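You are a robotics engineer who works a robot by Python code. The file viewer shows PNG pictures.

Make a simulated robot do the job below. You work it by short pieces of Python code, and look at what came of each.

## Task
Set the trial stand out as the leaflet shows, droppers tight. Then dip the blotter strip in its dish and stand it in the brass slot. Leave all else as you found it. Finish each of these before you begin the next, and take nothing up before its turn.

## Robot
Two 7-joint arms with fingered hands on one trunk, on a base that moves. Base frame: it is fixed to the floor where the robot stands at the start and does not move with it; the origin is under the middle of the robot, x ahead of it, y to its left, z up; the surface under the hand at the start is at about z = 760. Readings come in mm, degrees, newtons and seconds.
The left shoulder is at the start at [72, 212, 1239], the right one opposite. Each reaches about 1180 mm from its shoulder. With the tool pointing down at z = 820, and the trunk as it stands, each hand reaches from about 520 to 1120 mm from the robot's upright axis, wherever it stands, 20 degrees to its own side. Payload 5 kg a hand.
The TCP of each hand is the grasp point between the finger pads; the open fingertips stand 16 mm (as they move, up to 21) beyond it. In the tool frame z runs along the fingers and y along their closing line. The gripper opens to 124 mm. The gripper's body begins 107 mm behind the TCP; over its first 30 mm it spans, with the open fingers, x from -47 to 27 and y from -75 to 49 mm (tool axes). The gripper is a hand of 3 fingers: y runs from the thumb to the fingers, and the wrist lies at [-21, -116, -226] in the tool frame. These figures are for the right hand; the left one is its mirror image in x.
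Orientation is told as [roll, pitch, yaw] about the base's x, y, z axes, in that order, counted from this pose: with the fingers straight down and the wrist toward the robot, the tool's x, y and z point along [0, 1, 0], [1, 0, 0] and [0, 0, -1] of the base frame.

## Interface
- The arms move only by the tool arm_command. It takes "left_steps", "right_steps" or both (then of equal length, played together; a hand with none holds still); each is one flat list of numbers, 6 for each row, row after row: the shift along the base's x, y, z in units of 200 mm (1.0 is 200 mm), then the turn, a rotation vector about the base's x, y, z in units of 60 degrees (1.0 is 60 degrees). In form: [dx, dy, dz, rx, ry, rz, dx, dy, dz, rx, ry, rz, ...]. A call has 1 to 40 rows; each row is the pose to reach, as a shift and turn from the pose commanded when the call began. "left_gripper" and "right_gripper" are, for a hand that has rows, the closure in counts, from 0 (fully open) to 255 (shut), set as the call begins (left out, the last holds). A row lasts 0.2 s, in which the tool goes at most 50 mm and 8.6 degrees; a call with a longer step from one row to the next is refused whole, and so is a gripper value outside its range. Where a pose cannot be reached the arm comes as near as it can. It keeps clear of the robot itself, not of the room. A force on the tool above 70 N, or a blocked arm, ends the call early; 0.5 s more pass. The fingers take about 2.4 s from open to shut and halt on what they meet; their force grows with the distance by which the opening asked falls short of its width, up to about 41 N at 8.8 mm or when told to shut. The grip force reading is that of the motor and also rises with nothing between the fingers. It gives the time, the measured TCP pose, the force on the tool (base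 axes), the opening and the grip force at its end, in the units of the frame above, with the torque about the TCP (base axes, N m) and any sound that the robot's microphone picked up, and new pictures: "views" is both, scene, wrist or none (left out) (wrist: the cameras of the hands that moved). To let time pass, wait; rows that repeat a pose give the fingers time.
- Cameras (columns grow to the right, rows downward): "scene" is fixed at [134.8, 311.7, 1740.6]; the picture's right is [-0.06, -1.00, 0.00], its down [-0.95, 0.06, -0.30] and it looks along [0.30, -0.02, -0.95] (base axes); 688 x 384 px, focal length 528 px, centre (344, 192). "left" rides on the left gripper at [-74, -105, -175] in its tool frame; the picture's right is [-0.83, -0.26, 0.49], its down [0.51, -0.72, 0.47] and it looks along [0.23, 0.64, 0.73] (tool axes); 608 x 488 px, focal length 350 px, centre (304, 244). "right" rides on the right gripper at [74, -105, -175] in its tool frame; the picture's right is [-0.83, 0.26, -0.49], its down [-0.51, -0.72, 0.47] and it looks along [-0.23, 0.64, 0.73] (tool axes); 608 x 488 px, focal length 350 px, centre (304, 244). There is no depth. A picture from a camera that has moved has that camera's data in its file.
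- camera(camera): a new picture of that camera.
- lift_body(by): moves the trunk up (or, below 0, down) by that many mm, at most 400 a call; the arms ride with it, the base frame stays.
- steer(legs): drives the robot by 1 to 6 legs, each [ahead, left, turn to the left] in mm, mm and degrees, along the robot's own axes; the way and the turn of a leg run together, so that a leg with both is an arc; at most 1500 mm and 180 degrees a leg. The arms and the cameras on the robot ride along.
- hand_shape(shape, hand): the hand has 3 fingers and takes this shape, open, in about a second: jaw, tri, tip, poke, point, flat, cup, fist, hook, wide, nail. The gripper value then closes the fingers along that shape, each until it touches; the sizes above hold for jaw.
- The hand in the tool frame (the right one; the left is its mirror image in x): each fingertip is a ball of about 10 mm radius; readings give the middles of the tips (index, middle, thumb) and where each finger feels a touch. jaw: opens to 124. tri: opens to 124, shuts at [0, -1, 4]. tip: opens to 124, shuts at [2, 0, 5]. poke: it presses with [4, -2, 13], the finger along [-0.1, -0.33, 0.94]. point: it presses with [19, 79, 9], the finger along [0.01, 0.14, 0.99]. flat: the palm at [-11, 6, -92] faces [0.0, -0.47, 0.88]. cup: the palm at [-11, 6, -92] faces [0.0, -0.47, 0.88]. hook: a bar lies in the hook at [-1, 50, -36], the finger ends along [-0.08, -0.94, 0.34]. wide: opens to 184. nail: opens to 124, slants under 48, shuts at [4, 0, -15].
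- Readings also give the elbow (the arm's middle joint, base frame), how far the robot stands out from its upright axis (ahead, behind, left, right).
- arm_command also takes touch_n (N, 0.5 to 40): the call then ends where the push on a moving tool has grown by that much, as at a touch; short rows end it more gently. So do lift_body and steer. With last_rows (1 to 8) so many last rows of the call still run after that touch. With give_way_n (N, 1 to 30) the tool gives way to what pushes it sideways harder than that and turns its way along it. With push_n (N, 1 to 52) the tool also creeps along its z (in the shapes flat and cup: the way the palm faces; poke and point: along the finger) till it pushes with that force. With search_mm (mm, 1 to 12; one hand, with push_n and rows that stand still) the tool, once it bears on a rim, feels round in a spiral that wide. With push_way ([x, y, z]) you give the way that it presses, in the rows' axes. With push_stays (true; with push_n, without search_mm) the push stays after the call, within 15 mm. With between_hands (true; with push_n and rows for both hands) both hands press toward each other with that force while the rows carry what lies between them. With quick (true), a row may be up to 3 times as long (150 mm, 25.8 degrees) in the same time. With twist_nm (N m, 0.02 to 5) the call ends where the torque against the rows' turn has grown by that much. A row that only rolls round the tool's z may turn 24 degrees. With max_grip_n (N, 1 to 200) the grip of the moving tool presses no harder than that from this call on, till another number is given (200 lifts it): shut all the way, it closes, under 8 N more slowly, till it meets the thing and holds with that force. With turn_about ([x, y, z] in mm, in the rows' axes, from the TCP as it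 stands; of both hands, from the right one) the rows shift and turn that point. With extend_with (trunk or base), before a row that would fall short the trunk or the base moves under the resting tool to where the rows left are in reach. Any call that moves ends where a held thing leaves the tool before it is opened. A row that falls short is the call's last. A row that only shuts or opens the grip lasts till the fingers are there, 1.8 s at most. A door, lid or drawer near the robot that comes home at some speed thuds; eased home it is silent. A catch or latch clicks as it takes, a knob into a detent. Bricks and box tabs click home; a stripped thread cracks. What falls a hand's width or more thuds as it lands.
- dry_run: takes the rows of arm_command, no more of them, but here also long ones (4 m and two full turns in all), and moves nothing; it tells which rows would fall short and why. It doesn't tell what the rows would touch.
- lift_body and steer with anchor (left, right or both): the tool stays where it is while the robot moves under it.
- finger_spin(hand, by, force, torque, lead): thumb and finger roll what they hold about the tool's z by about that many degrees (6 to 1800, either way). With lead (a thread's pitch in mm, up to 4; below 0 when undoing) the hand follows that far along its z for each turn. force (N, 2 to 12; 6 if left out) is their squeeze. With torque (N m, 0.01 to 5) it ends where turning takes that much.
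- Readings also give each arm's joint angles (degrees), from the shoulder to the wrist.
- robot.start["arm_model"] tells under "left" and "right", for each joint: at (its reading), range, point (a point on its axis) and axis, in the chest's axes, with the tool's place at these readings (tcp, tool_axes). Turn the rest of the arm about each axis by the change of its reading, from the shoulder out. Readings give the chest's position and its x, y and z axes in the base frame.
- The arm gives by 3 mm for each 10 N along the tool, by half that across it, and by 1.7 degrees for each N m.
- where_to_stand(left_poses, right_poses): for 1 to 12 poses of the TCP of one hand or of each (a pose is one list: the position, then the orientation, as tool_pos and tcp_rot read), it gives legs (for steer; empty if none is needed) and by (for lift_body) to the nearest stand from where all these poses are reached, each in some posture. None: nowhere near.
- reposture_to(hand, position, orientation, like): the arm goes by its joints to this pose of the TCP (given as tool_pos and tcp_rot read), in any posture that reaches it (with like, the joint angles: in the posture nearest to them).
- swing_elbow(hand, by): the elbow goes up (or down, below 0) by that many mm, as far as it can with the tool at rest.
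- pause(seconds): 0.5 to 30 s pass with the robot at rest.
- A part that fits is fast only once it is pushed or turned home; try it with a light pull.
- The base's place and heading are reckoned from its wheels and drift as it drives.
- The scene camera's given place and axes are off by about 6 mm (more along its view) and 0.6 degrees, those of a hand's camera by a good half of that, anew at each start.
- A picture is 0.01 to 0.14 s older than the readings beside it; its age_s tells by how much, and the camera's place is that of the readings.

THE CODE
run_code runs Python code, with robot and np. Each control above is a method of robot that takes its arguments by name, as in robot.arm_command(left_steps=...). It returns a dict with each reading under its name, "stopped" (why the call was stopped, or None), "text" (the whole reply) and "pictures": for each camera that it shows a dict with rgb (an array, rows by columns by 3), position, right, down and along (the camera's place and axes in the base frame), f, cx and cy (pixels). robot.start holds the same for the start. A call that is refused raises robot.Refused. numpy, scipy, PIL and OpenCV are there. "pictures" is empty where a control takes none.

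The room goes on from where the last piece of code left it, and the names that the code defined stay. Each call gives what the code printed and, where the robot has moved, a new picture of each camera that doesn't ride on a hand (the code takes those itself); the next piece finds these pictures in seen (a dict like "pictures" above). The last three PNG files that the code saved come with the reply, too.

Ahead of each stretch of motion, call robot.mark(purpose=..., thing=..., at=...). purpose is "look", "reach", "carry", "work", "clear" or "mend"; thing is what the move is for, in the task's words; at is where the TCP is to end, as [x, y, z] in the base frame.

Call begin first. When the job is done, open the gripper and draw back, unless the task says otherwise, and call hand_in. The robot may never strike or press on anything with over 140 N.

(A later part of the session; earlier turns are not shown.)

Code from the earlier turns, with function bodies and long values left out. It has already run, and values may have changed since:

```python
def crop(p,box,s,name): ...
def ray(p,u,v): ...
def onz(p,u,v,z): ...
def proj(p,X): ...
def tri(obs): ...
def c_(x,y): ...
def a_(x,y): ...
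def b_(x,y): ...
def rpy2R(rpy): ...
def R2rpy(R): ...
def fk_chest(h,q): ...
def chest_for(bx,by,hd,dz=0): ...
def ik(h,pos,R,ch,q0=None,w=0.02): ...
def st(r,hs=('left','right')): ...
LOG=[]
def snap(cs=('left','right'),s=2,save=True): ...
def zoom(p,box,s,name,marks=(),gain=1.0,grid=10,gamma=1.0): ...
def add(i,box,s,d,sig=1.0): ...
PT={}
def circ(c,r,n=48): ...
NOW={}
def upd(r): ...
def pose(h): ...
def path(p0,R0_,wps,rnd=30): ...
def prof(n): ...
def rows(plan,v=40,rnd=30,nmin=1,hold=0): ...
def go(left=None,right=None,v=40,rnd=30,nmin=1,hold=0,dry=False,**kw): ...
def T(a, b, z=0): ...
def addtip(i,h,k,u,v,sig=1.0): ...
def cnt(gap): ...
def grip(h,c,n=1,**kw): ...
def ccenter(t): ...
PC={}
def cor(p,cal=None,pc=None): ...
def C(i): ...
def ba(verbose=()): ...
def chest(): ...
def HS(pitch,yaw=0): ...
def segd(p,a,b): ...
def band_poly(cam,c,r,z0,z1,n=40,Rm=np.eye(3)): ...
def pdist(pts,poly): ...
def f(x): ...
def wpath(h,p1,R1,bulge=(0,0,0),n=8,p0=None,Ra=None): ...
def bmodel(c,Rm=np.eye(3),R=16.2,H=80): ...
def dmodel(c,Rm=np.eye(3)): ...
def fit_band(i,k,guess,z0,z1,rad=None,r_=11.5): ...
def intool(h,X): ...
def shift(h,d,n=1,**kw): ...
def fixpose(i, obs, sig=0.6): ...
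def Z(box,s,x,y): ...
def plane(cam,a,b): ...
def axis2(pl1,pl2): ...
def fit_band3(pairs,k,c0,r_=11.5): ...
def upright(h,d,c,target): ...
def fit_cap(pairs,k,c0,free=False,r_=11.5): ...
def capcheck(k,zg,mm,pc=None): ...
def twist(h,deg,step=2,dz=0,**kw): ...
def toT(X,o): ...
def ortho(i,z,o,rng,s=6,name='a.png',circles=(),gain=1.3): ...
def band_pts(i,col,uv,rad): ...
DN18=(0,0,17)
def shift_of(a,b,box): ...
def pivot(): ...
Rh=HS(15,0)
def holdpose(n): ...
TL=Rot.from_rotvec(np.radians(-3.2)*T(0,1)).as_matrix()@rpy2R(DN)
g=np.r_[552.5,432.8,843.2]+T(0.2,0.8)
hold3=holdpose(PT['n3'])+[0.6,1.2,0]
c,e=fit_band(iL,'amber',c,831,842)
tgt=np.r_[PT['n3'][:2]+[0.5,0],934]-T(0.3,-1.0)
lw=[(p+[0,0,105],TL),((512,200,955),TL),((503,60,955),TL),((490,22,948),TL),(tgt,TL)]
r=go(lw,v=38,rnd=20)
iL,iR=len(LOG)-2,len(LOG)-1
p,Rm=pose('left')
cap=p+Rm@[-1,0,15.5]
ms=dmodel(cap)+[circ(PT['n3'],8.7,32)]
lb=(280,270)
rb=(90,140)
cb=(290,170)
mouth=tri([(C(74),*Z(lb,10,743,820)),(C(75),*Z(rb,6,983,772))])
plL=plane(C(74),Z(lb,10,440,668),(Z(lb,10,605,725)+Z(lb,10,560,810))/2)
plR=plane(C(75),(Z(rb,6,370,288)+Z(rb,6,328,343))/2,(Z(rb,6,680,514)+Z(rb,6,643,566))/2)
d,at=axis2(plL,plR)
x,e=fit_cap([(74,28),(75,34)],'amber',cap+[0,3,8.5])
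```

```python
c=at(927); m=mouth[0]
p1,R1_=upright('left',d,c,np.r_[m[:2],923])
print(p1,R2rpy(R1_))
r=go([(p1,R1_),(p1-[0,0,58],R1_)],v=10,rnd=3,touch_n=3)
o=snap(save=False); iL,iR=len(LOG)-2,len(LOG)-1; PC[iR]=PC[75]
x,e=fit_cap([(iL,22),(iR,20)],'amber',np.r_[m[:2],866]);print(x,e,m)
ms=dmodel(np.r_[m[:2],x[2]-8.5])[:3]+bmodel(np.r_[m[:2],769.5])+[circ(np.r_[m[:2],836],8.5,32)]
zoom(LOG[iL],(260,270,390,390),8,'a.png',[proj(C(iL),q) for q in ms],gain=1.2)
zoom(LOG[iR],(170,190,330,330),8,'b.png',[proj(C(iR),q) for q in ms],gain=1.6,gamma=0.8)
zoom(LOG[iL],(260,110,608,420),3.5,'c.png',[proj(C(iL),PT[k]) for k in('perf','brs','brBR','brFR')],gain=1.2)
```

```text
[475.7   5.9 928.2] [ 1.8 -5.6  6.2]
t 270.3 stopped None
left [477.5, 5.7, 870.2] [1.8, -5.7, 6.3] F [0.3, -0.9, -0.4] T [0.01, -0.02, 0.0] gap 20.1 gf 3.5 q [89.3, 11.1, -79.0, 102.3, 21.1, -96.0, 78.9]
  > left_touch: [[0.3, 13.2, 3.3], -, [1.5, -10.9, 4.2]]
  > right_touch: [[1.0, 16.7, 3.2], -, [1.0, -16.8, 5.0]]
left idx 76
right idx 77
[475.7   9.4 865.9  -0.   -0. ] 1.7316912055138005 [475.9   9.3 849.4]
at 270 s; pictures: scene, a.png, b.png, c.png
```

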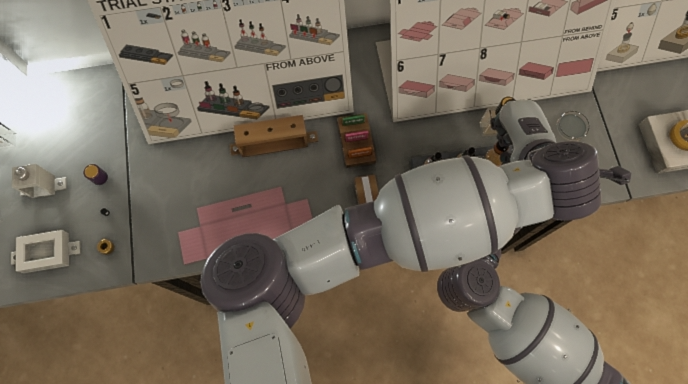

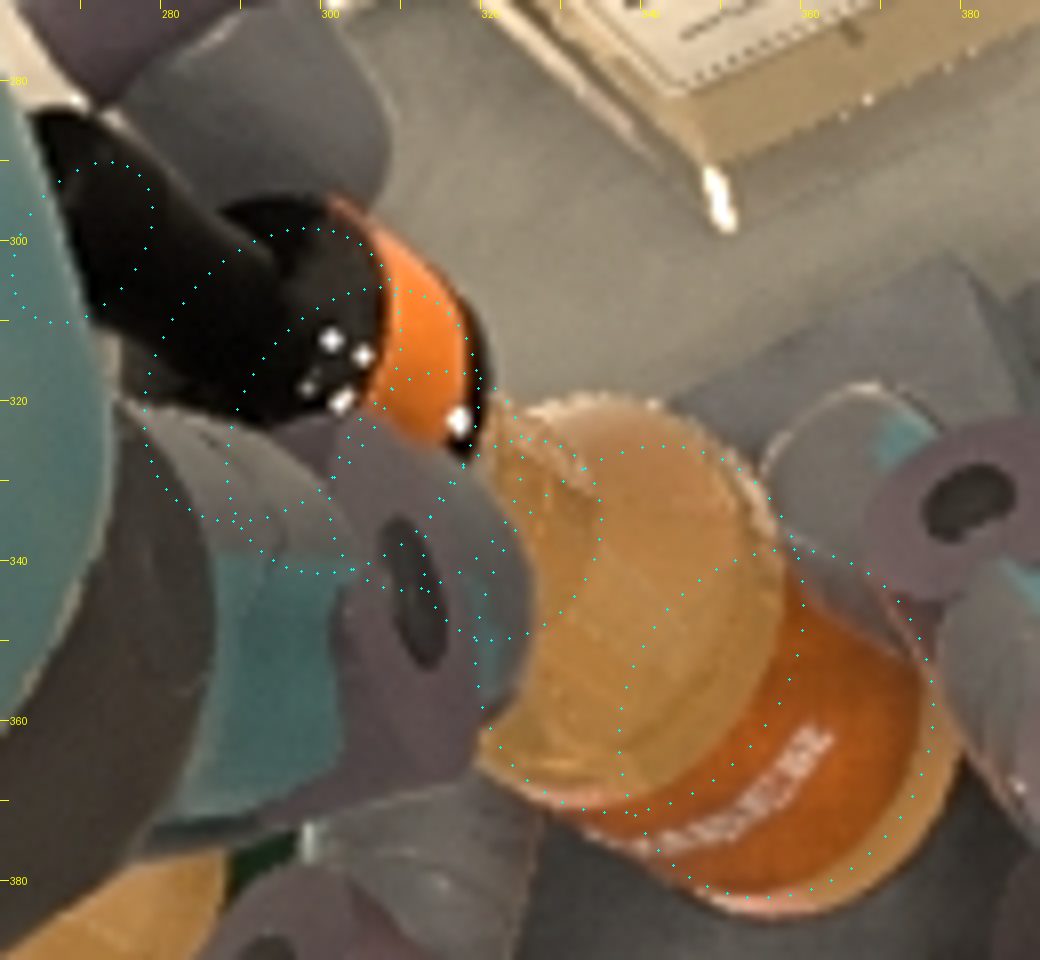

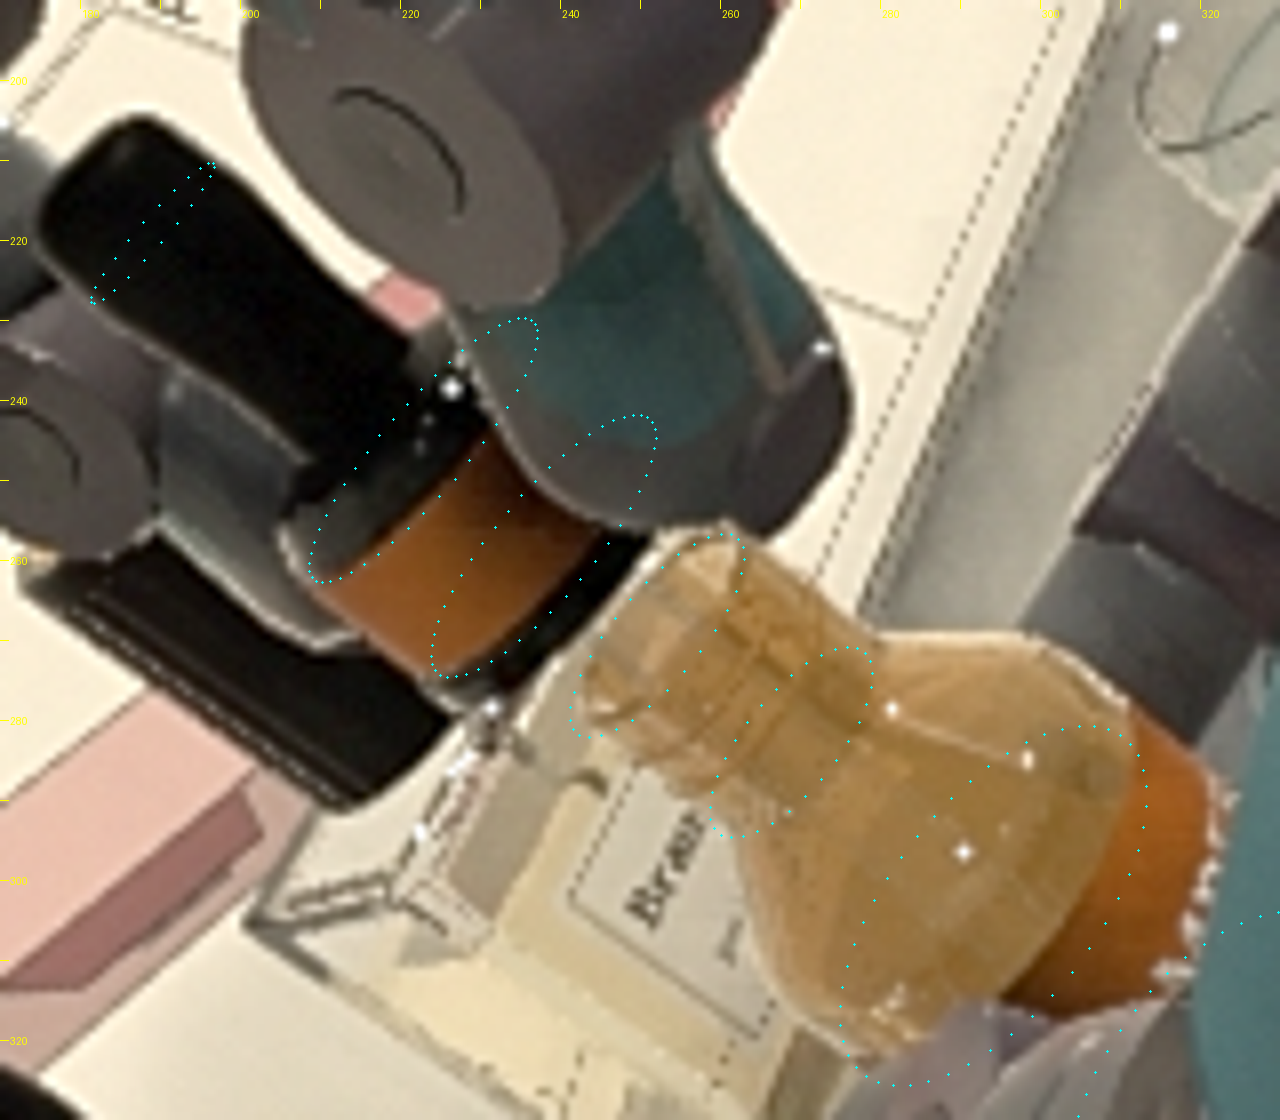

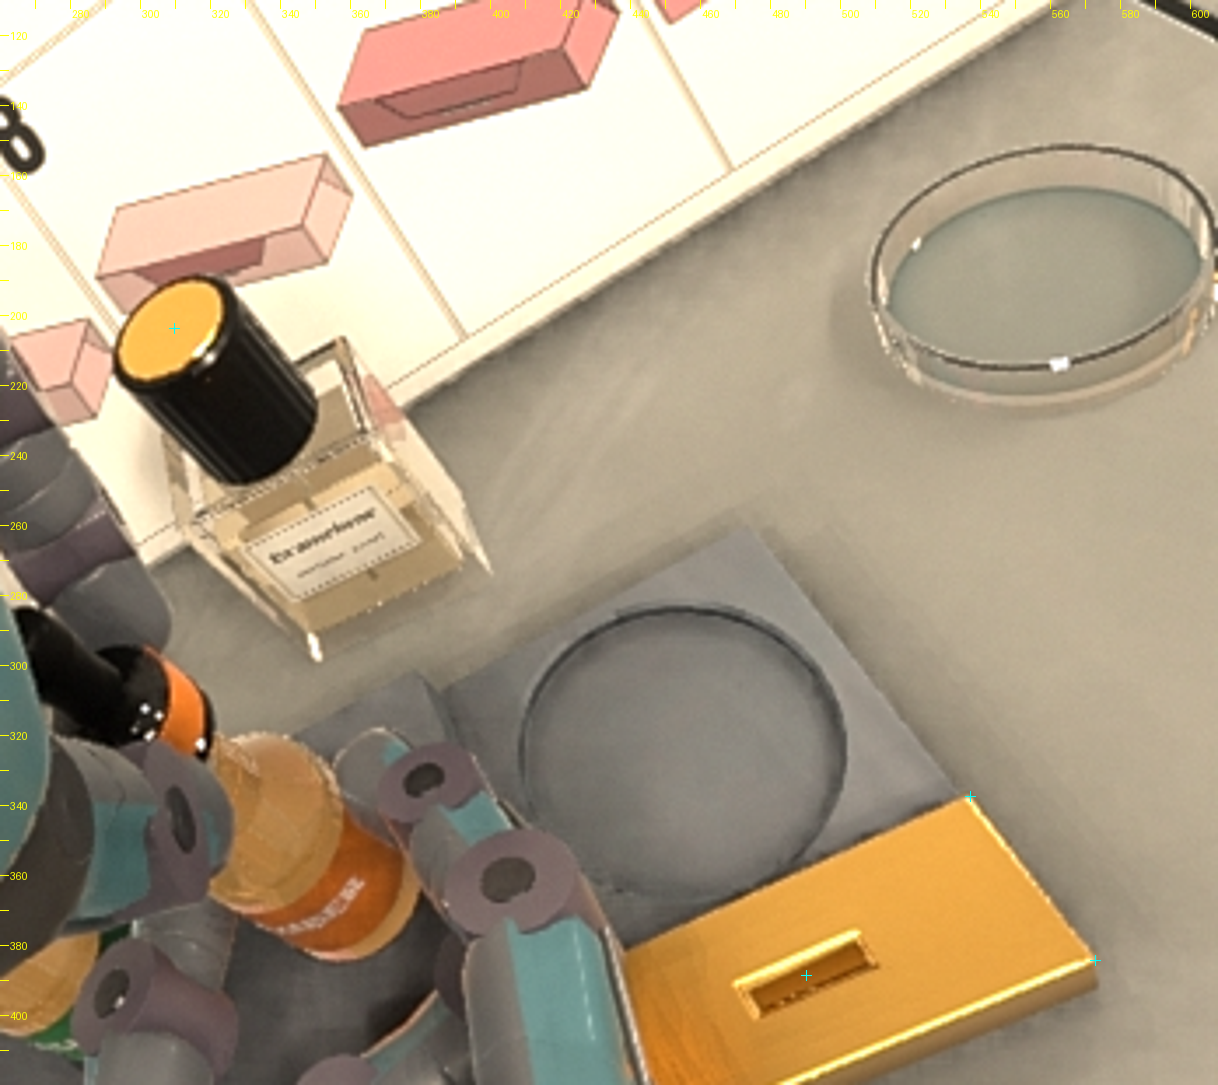

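```python
p,Rm=pose('left')
r=go([(p+[-1.4,0,-2],Rm),(p+[-1.4,0,-23],Rm)],v=3.5,rnd=1,touch_n=2.5)
capcheck('amber',NOW['left_tool_pos'][2]-5,m,PC[75])
```

```text
t 272.6 stopped stopped in row 9 (left hand): the force on the tool changed by as much as was asked; the commanded pose now lies on the row's line, as far along as the tool got
left [473.4, 5.3, 853.6] [1.8, -5.7, 6.3] F [-1.1, -0.9, 0.8] T [0.0, 0.02, -0.02] gap 21.9 gf 5.3 q [87.9, 11.2, -79.7, 101.9, 19.6, -95.1, 79.2]
  > left_touch: [[0.7, 11.9, 4.2], -, [0.7, -10.7, 3.8]]
  > right_touch: [[0.8, 17.1, 3.1], -, [0.8, -17.1, 4.9]]
left idx 78
right idx 79
band centre [472.9   8.7 848.7] 0.9
at 273 s; pictures: scene, a.png, b.png
```

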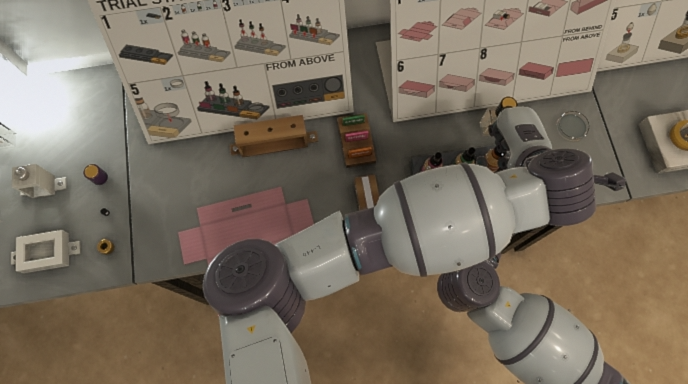

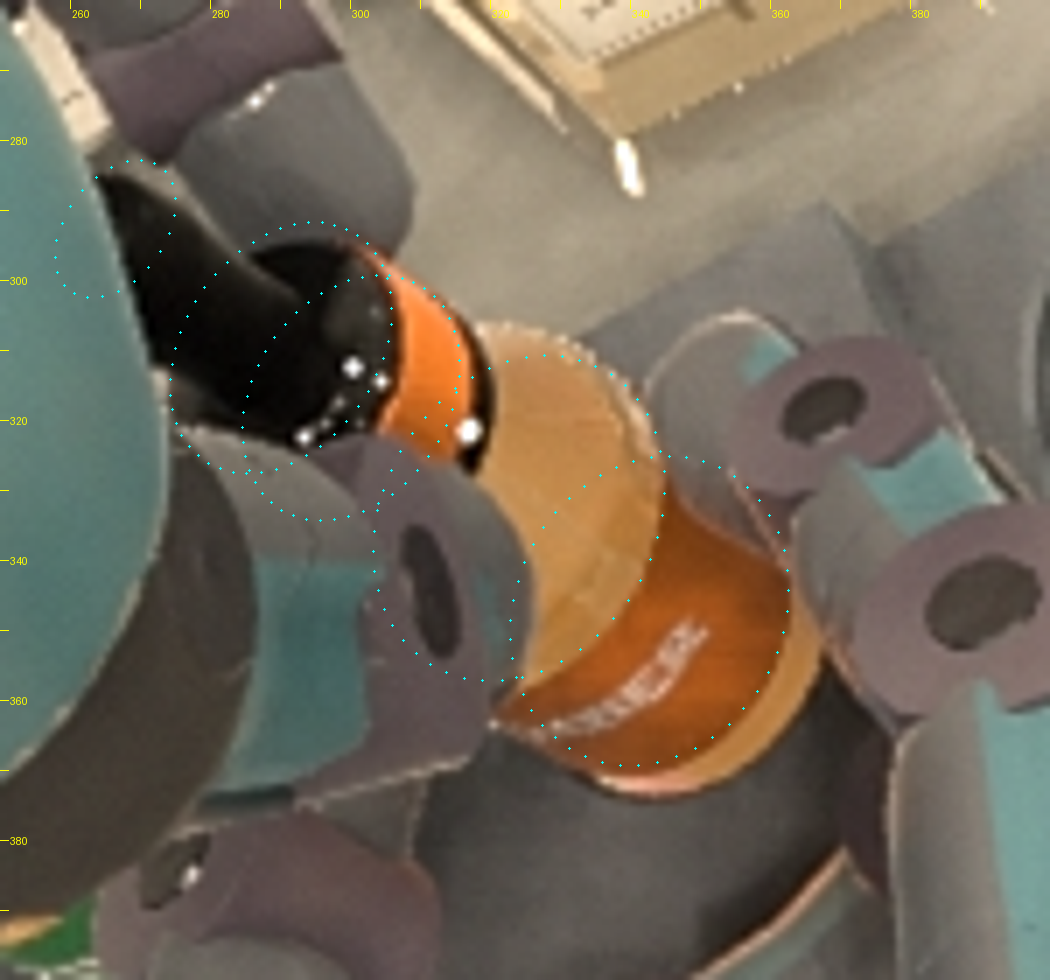

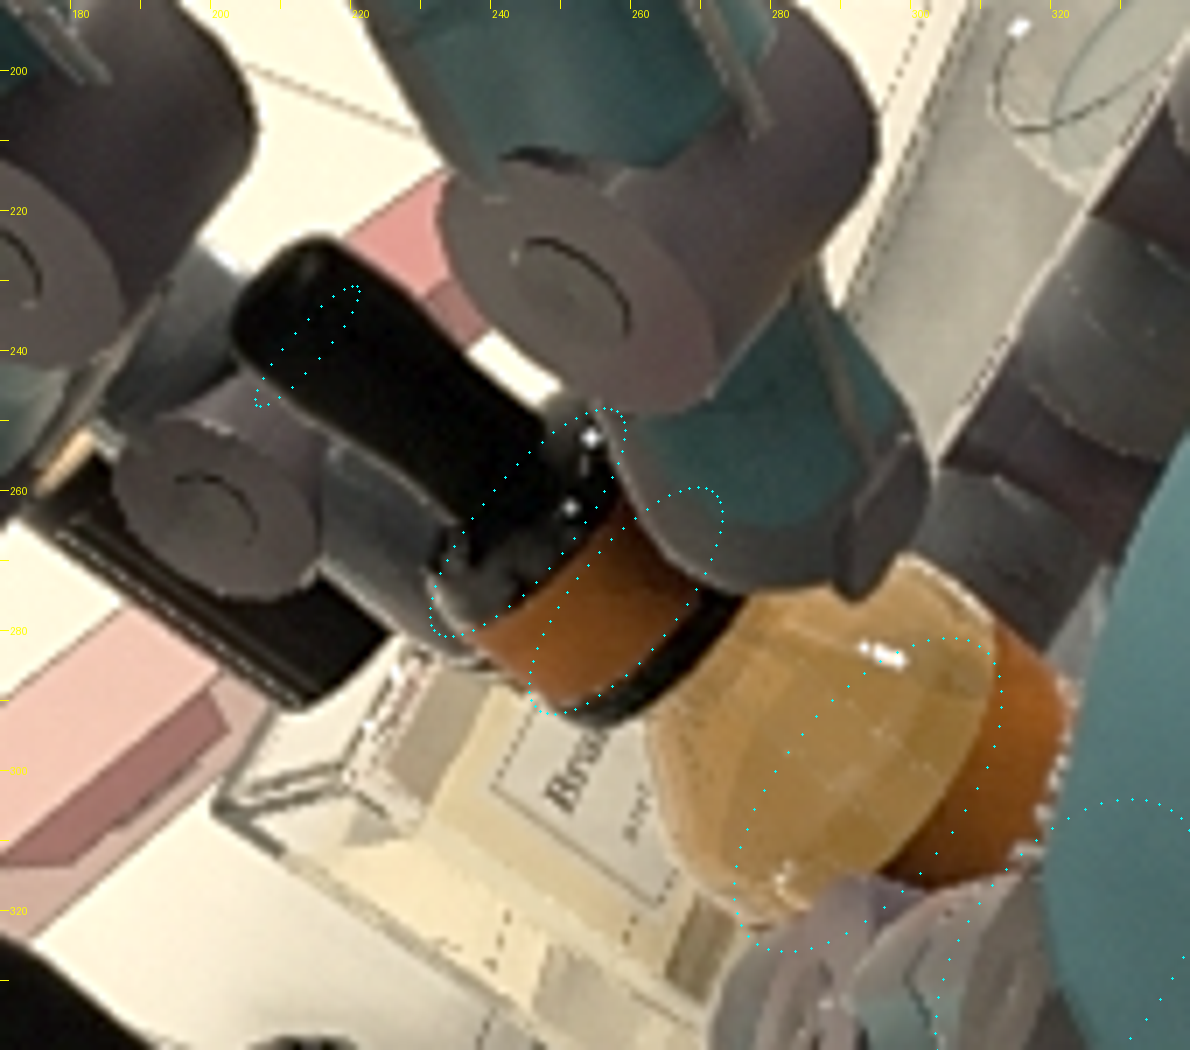

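```python
c=np.array([474.0,9.0])
g=np.r_[c,853.0]-rpy2R(DN18)@[-0.9,-0.3,0]
robot.mark(purpose='work',thing='amber dropper',at=(g-[0,0,3]).tolist())
r=grip('left',cnt(30))
go([(g,DN18)],dry=True)
r=go([(g,DN18)],v=30)
capcheck('amber',848,m,PC[75])
i=len(LOG)-2
c,e=fit_band(i,'amber',m,843.2,854.2,rad=24);print(c,e,intool('left',np.r_[c,848.7]),NOW['left_fingertips'])
```

```text
t 274.8 stopped None
left [473.5, 5.3, 853.4] [1.8, -5.7, 6.3] F [-0.8, 0.3, -0.6] T [-0.01, 0.01, 0.0] gap 30.4 gf 0.1 q [87.8, 11.2, -79.7, 101.9, 19.6, -95.1, 79.2]
[[-2.6, 24.1, 4.9], [13.4, -5.5, -59.9], [0.6, -26.1, 4.3]] ['right_touch: [[0.2, 16.8, 3.2], -, [0.9, -16.5, 4.7]]']
every row is in reach
left fingertips at the last pose, as now bent (base frame): [[499.0, 16.0, 848.0], [467.0, 22.0, 912.0], [451.0, 3.0, 849.0]]
t 276.2 stopped None
left [475.9, 10.5, 851.6] [0.3, 0.4, 16.7] F [0.0, 0.4, 0.4] T [0.01, 0.06, 0.04] gap 30.8 gf 0.1 q [86.2, 8.8, -75.2, 98.3, 23.0, -101.4, 84.0]
  > right_touch: [[0.9, 16.7, 3.3], -, [0.9, -16.9, 4.6]]
left idx 80
right idx 81
band centre [475.    7.8 848.5] 1.1
[474.9   7.9] 0.5002554025385044 [-2.2 -1.7  2.9] [[-2.6, 24.1, 4.9], [12.2, -3.1, -56.2], [0.6, -26.1, 4.3]]
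at 277 s; pictures: scene, a.png, b.png
```

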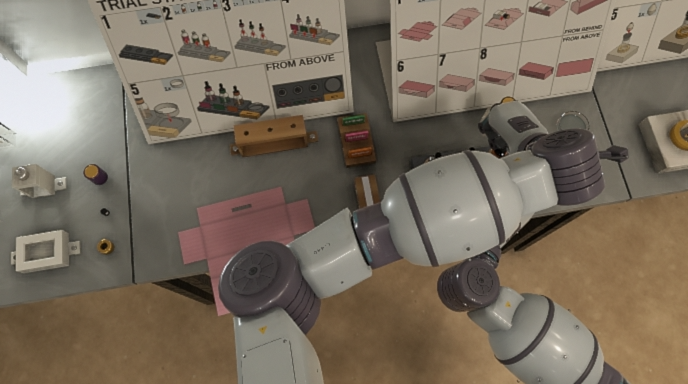

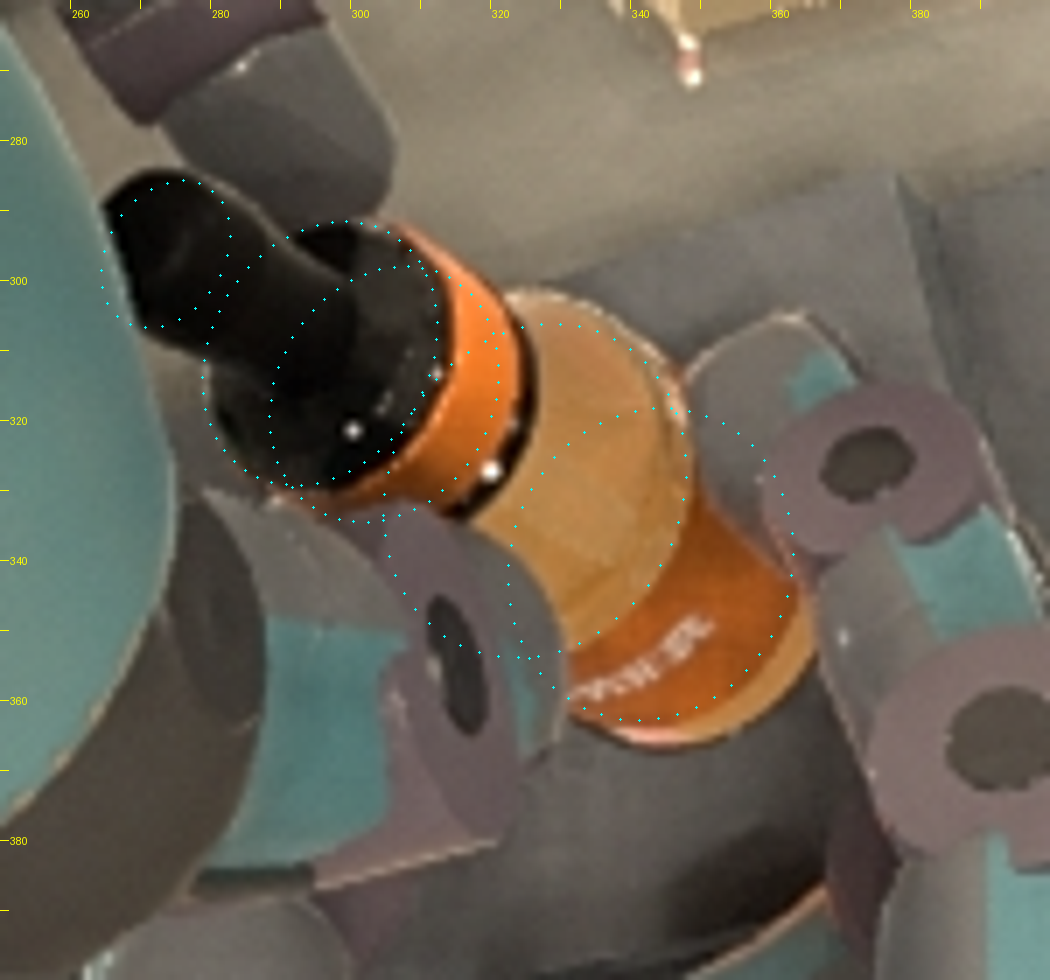

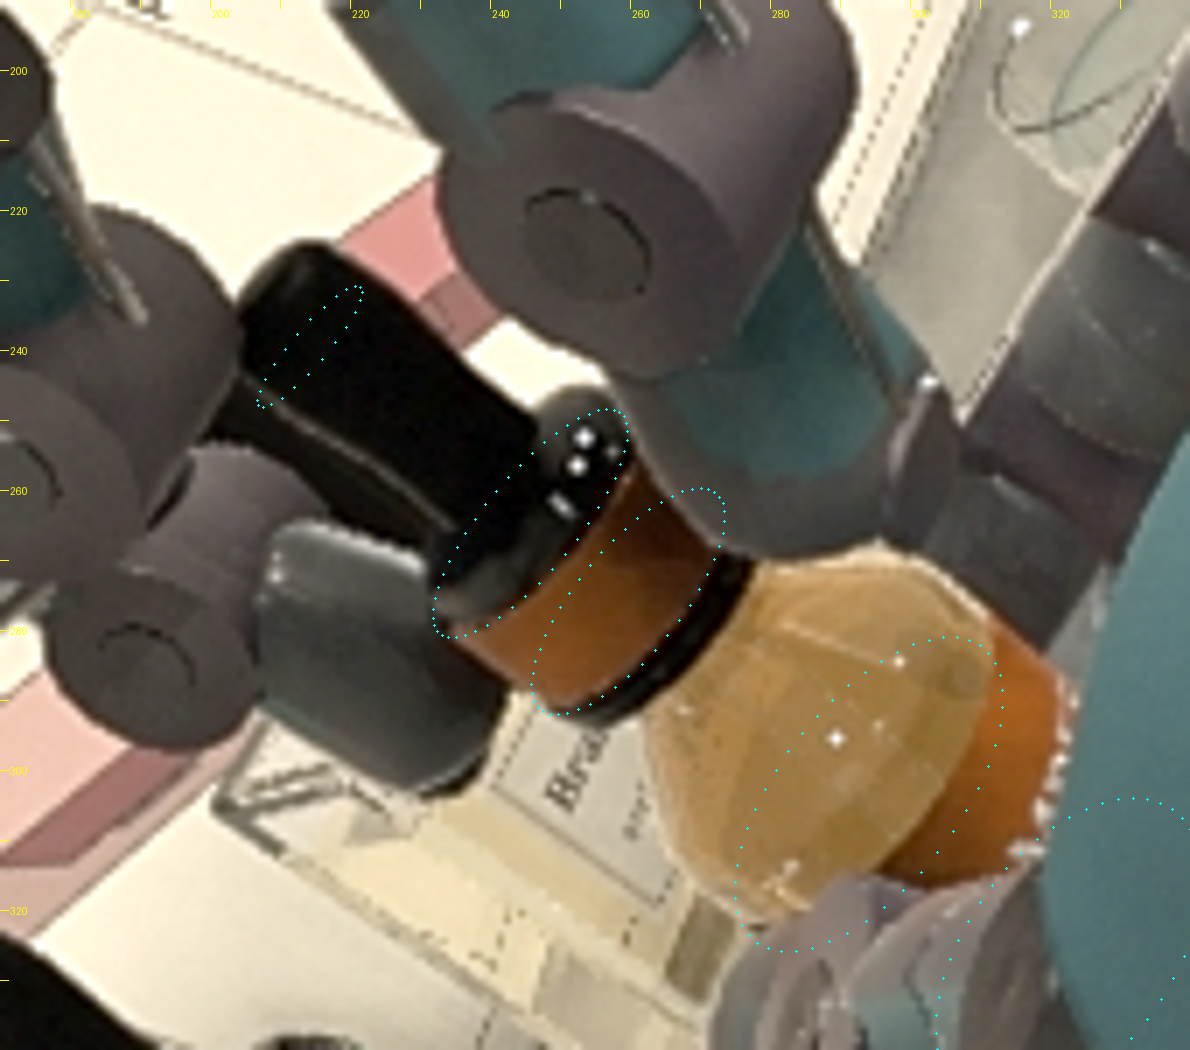

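```python
robot.mark(purpose='work',thing='amber dropper',at=[475.9,10.5,848])
r=robot.finger_spin(hand='left',by=500,force=8,lead=3)
upd(r); print(r['text'][:1800])
snap(['left','right','scene'],True)
print(len(LOG))
try:
    print(capcheck('amber',846,m,PC[75]))
except Exception as e: print('err',e)
```

```text
clock: 307.4
left_tool_pos: [475.9, 10.3, 850.5]
left_tcp_rot: [0.4, 0.3, 16.7]
left_wrist_force: [-0.1, 0.2, -0.7]
left_mean force: [-0.12, -0.18, -0.12]
left_torque: [-0.02, 0.02, 0.0]
left_finger_gap: 29.7
left_finger_force: 0.1
left_shape: tip
left_fingertips: [[-3.0, 23.0, 5.2], [12.8, -3.9, -61.7], [1.2, -25.2, 3.7]]
left_joint angles: [86.0, 8.9, -75.3, 98.2, 22.7, -101.2, 84.0]
left_elbow: [217.9, 410.2, 1000.8]
right_tool_pos: [471.4, 6.2, 811.0]
right_tcp_rot: [74.9, -0.5, -83.4]
right_wrist_force: [0.8, -3.1, 0.0]
right_mean force: [0.27, 0.05, -0.16]
right_torque: [-0.05, -0.05, 0.0]
right_finger_gap: 21.9
right_finger_force: 29.7
right_shape: tip
right_fingertips: [[2.0, 23.3, 5.1], [-11.1, -2.2, -71.3], [1.7, -22.3, 2.9]]
right_touch: [[1.3, 16.9, 4.7], -, [2.1, -14.7, 4.1]]
right_joint angles: [32.3, 20.5, -38.9, 112.0, -57.3, -84.8, 156.7]
right_elbow: [-52.7, -232.7, 786.3]
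trunk travel left (down, up): [-434.0, 129.0]
robot x, y, heading: [-233.5, 103.5, 6.7]
stands out: [753.0, 260.0, 321.0, 446.0]
chest position: [-179.1, 110.2, 1248.7]
chest axes: [[0.8837, 0.1049, -0.4561], [-0.1176, 0.9931, 0.0005], [0.453, 0.0532, 0.8899]]
fingers rolled: 498.0
strokes: 14
left idx 82
right idx 83
scene idx 84
85
left idx 85
right idx 86
band centre [473.5   7.4 845.8] 0.85
None
at 309 s; pictures: scene, scene.png, a.png, b.png
```

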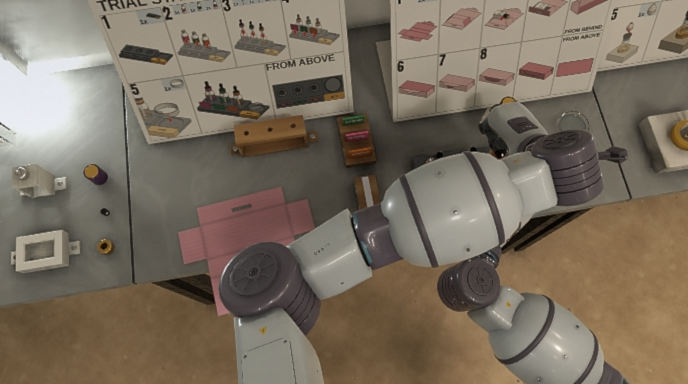

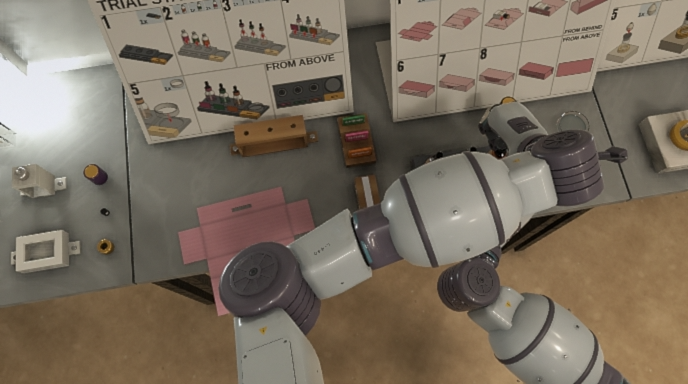

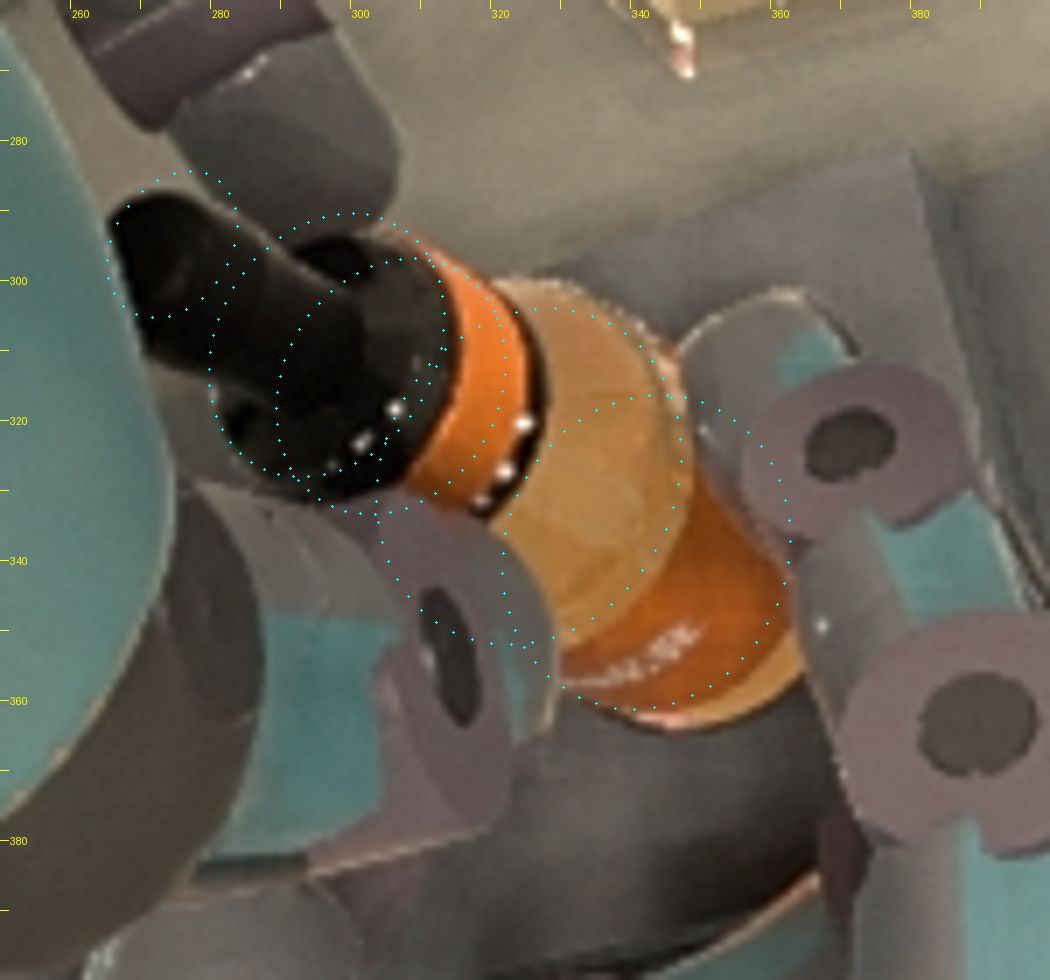

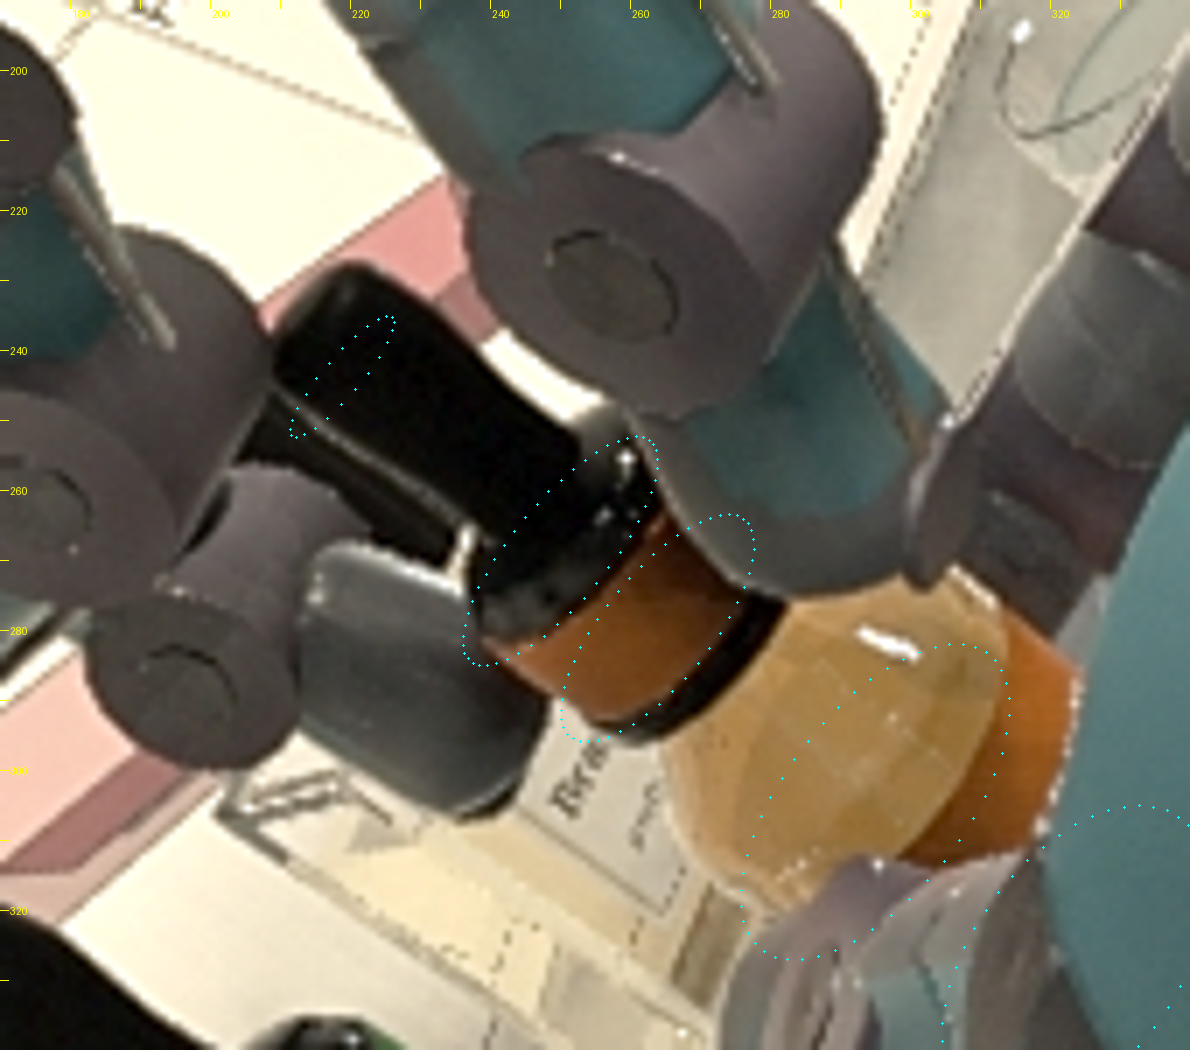

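```python
r=robot.finger_spin(hand='left',by=140,force=8,lead=3)
upd(r); print(r['text'][:2200])
print(capcheck('amber',845.4,m,PC[75]))
```

```text
clock: 338.1
left_tool_pos: [475.5, 10.0, 852.5]
left_tcp_rot: [0.5, 0.1, -29.7]
left_wrist_force: [0.1, 0.0, 0.5]
left_mean force: [0.45, -0.37, 0.68]
left_torque: [0.0, 0.0, 0.03]
left_finger_gap: 25.0
left_finger_force: 0.0
left_shape: tip
left_fingertips: [[-1.8, 23.1, 6.1], [12.8, -4.5, -57.1], [-0.4, -24.0, 3.1]]
left_touch: [-, [10.1, -1.9, -30.0], -]
left_joint angles: [75.6, 13.3, -60.1, 101.1, 31.3, -79.7, 30.7]
left_elbow: [164.2, 445.5, 941.1]
right_tool_pos: [470.7, 7.9, 809.4]
right_tcp_rot: [74.8, -0.5, -83.2]
right_wrist_force: [-1.0, 0.5, -0.8]
right_mean force: [-0.04, 1.3, 0.18]
right_torque: [0.0, 0.02, 0.01]
right_finger_gap: 20.2
right_finger_force: 30.3
right_shape: tip
right_fingertips: [[6.9, 21.9, 6.5], [-11.1, -2.2, -71.3], [1.8, -22.2, 3.9]]
right_touch: [[5.5, 17.3, 5.6], -, [4.4, -14.3, 4.0]]
right_joint angles: [32.2, 20.4, -39.0, 112.0, -57.2, -84.8, 156.8]
right_elbow: [-52.7, -232.7, 786.3]
trunk travel left (down, up): [-434.0, 129.0]
robot x, y, heading: [-233.4, 103.5, 6.7]
stands out: [752.0, 260.0, 371.0, 446.0]
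chest position: [-179.8, 110.1, 1248.4]
chest axes: [[0.8838, 0.1047, -0.4561], [-0.1177, 0.9931, 0.0], [0.4529, 0.0537, 0.8899]]
fingers rolled: 140.0
strokes: 4
left idx 87
right idx 88
code29:3: RuntimeWarning: invalid value encountered in arccos
  c=np.array(c,float); d=Rm.T@(cam['position']-c); a0=np.arctan2(d[1],d[0]); ha=np.arccos(r/np.hypot(d[0],d[1]))
band centre [475.   10.8 848.8] 0.74
None
at 339 s; pictures: scene, a.png, b.png
```

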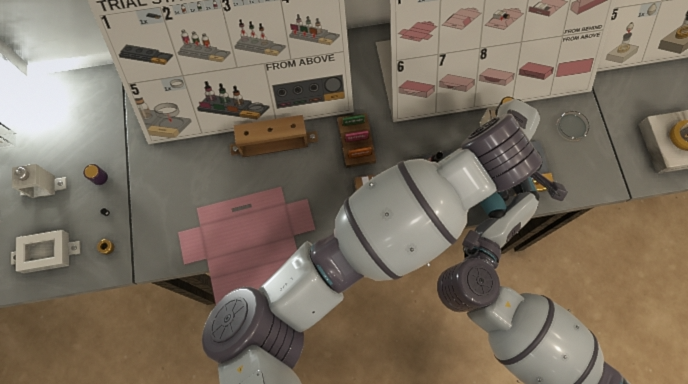

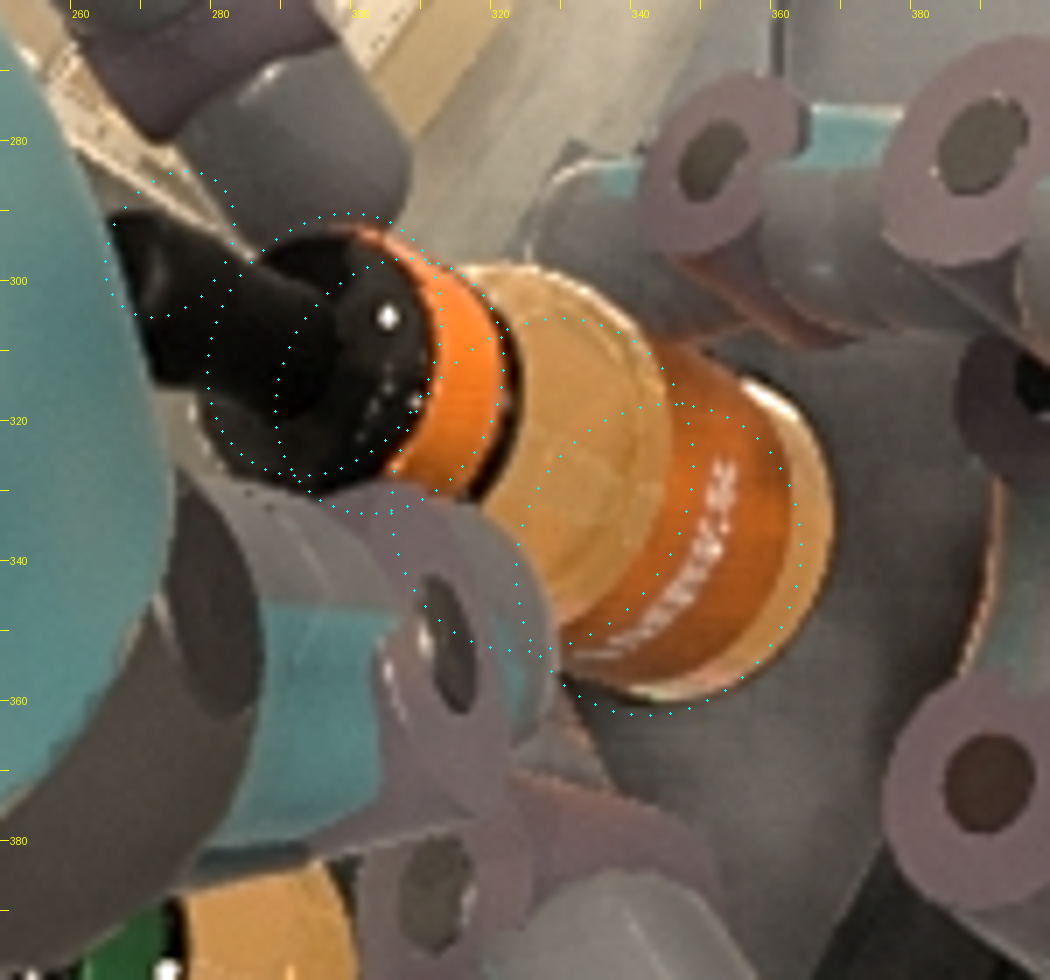

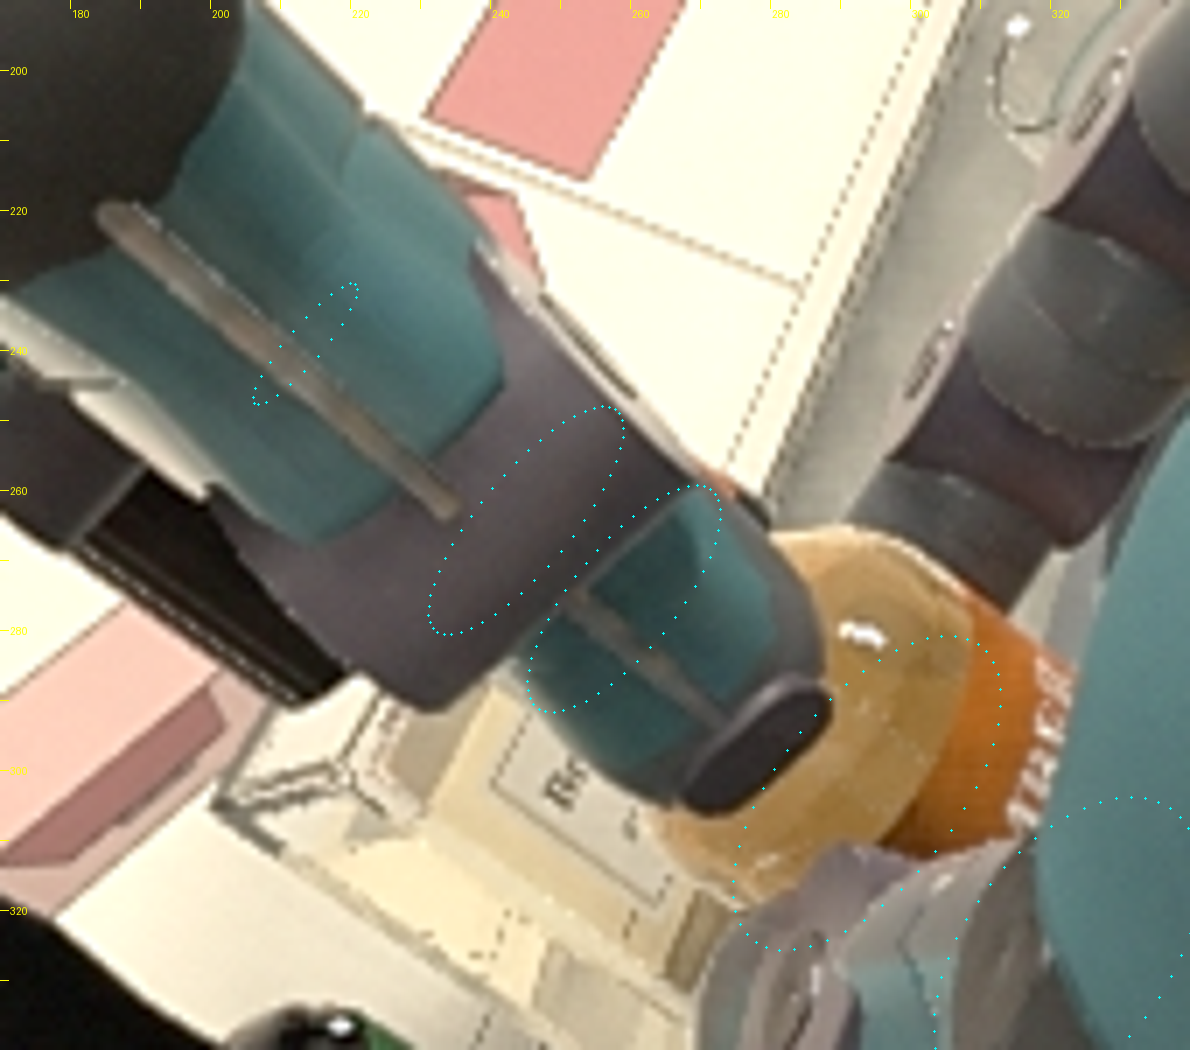

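```python
import inspect
from PIL import Image
Image.fromarray(LOG[87]['rgb']).resize((1216,976),Image.LANCZOS).save('a.png')
Image.fromarray(LOG[88]['rgb']).resize((1216,976),Image.LANCZOS).save('b.png')
print(pose('right')); print(pose('left'))
```

```text
(array([470.7,   7.9, 809.4]), array([[ 0.3,  0.1,  1. ],
       [ 0. , -1. ,  0.1],
       [ 1. ,  0. , -0.3]]))
(array([475.5,  10. , 852.5]), array([[ 0.5,  0.9,  0. ],
       [ 0.9, -0.5,  0. ],
       [ 0. , -0. , -1. ]]))
at 339 s; pictures: a.png, b.png
```

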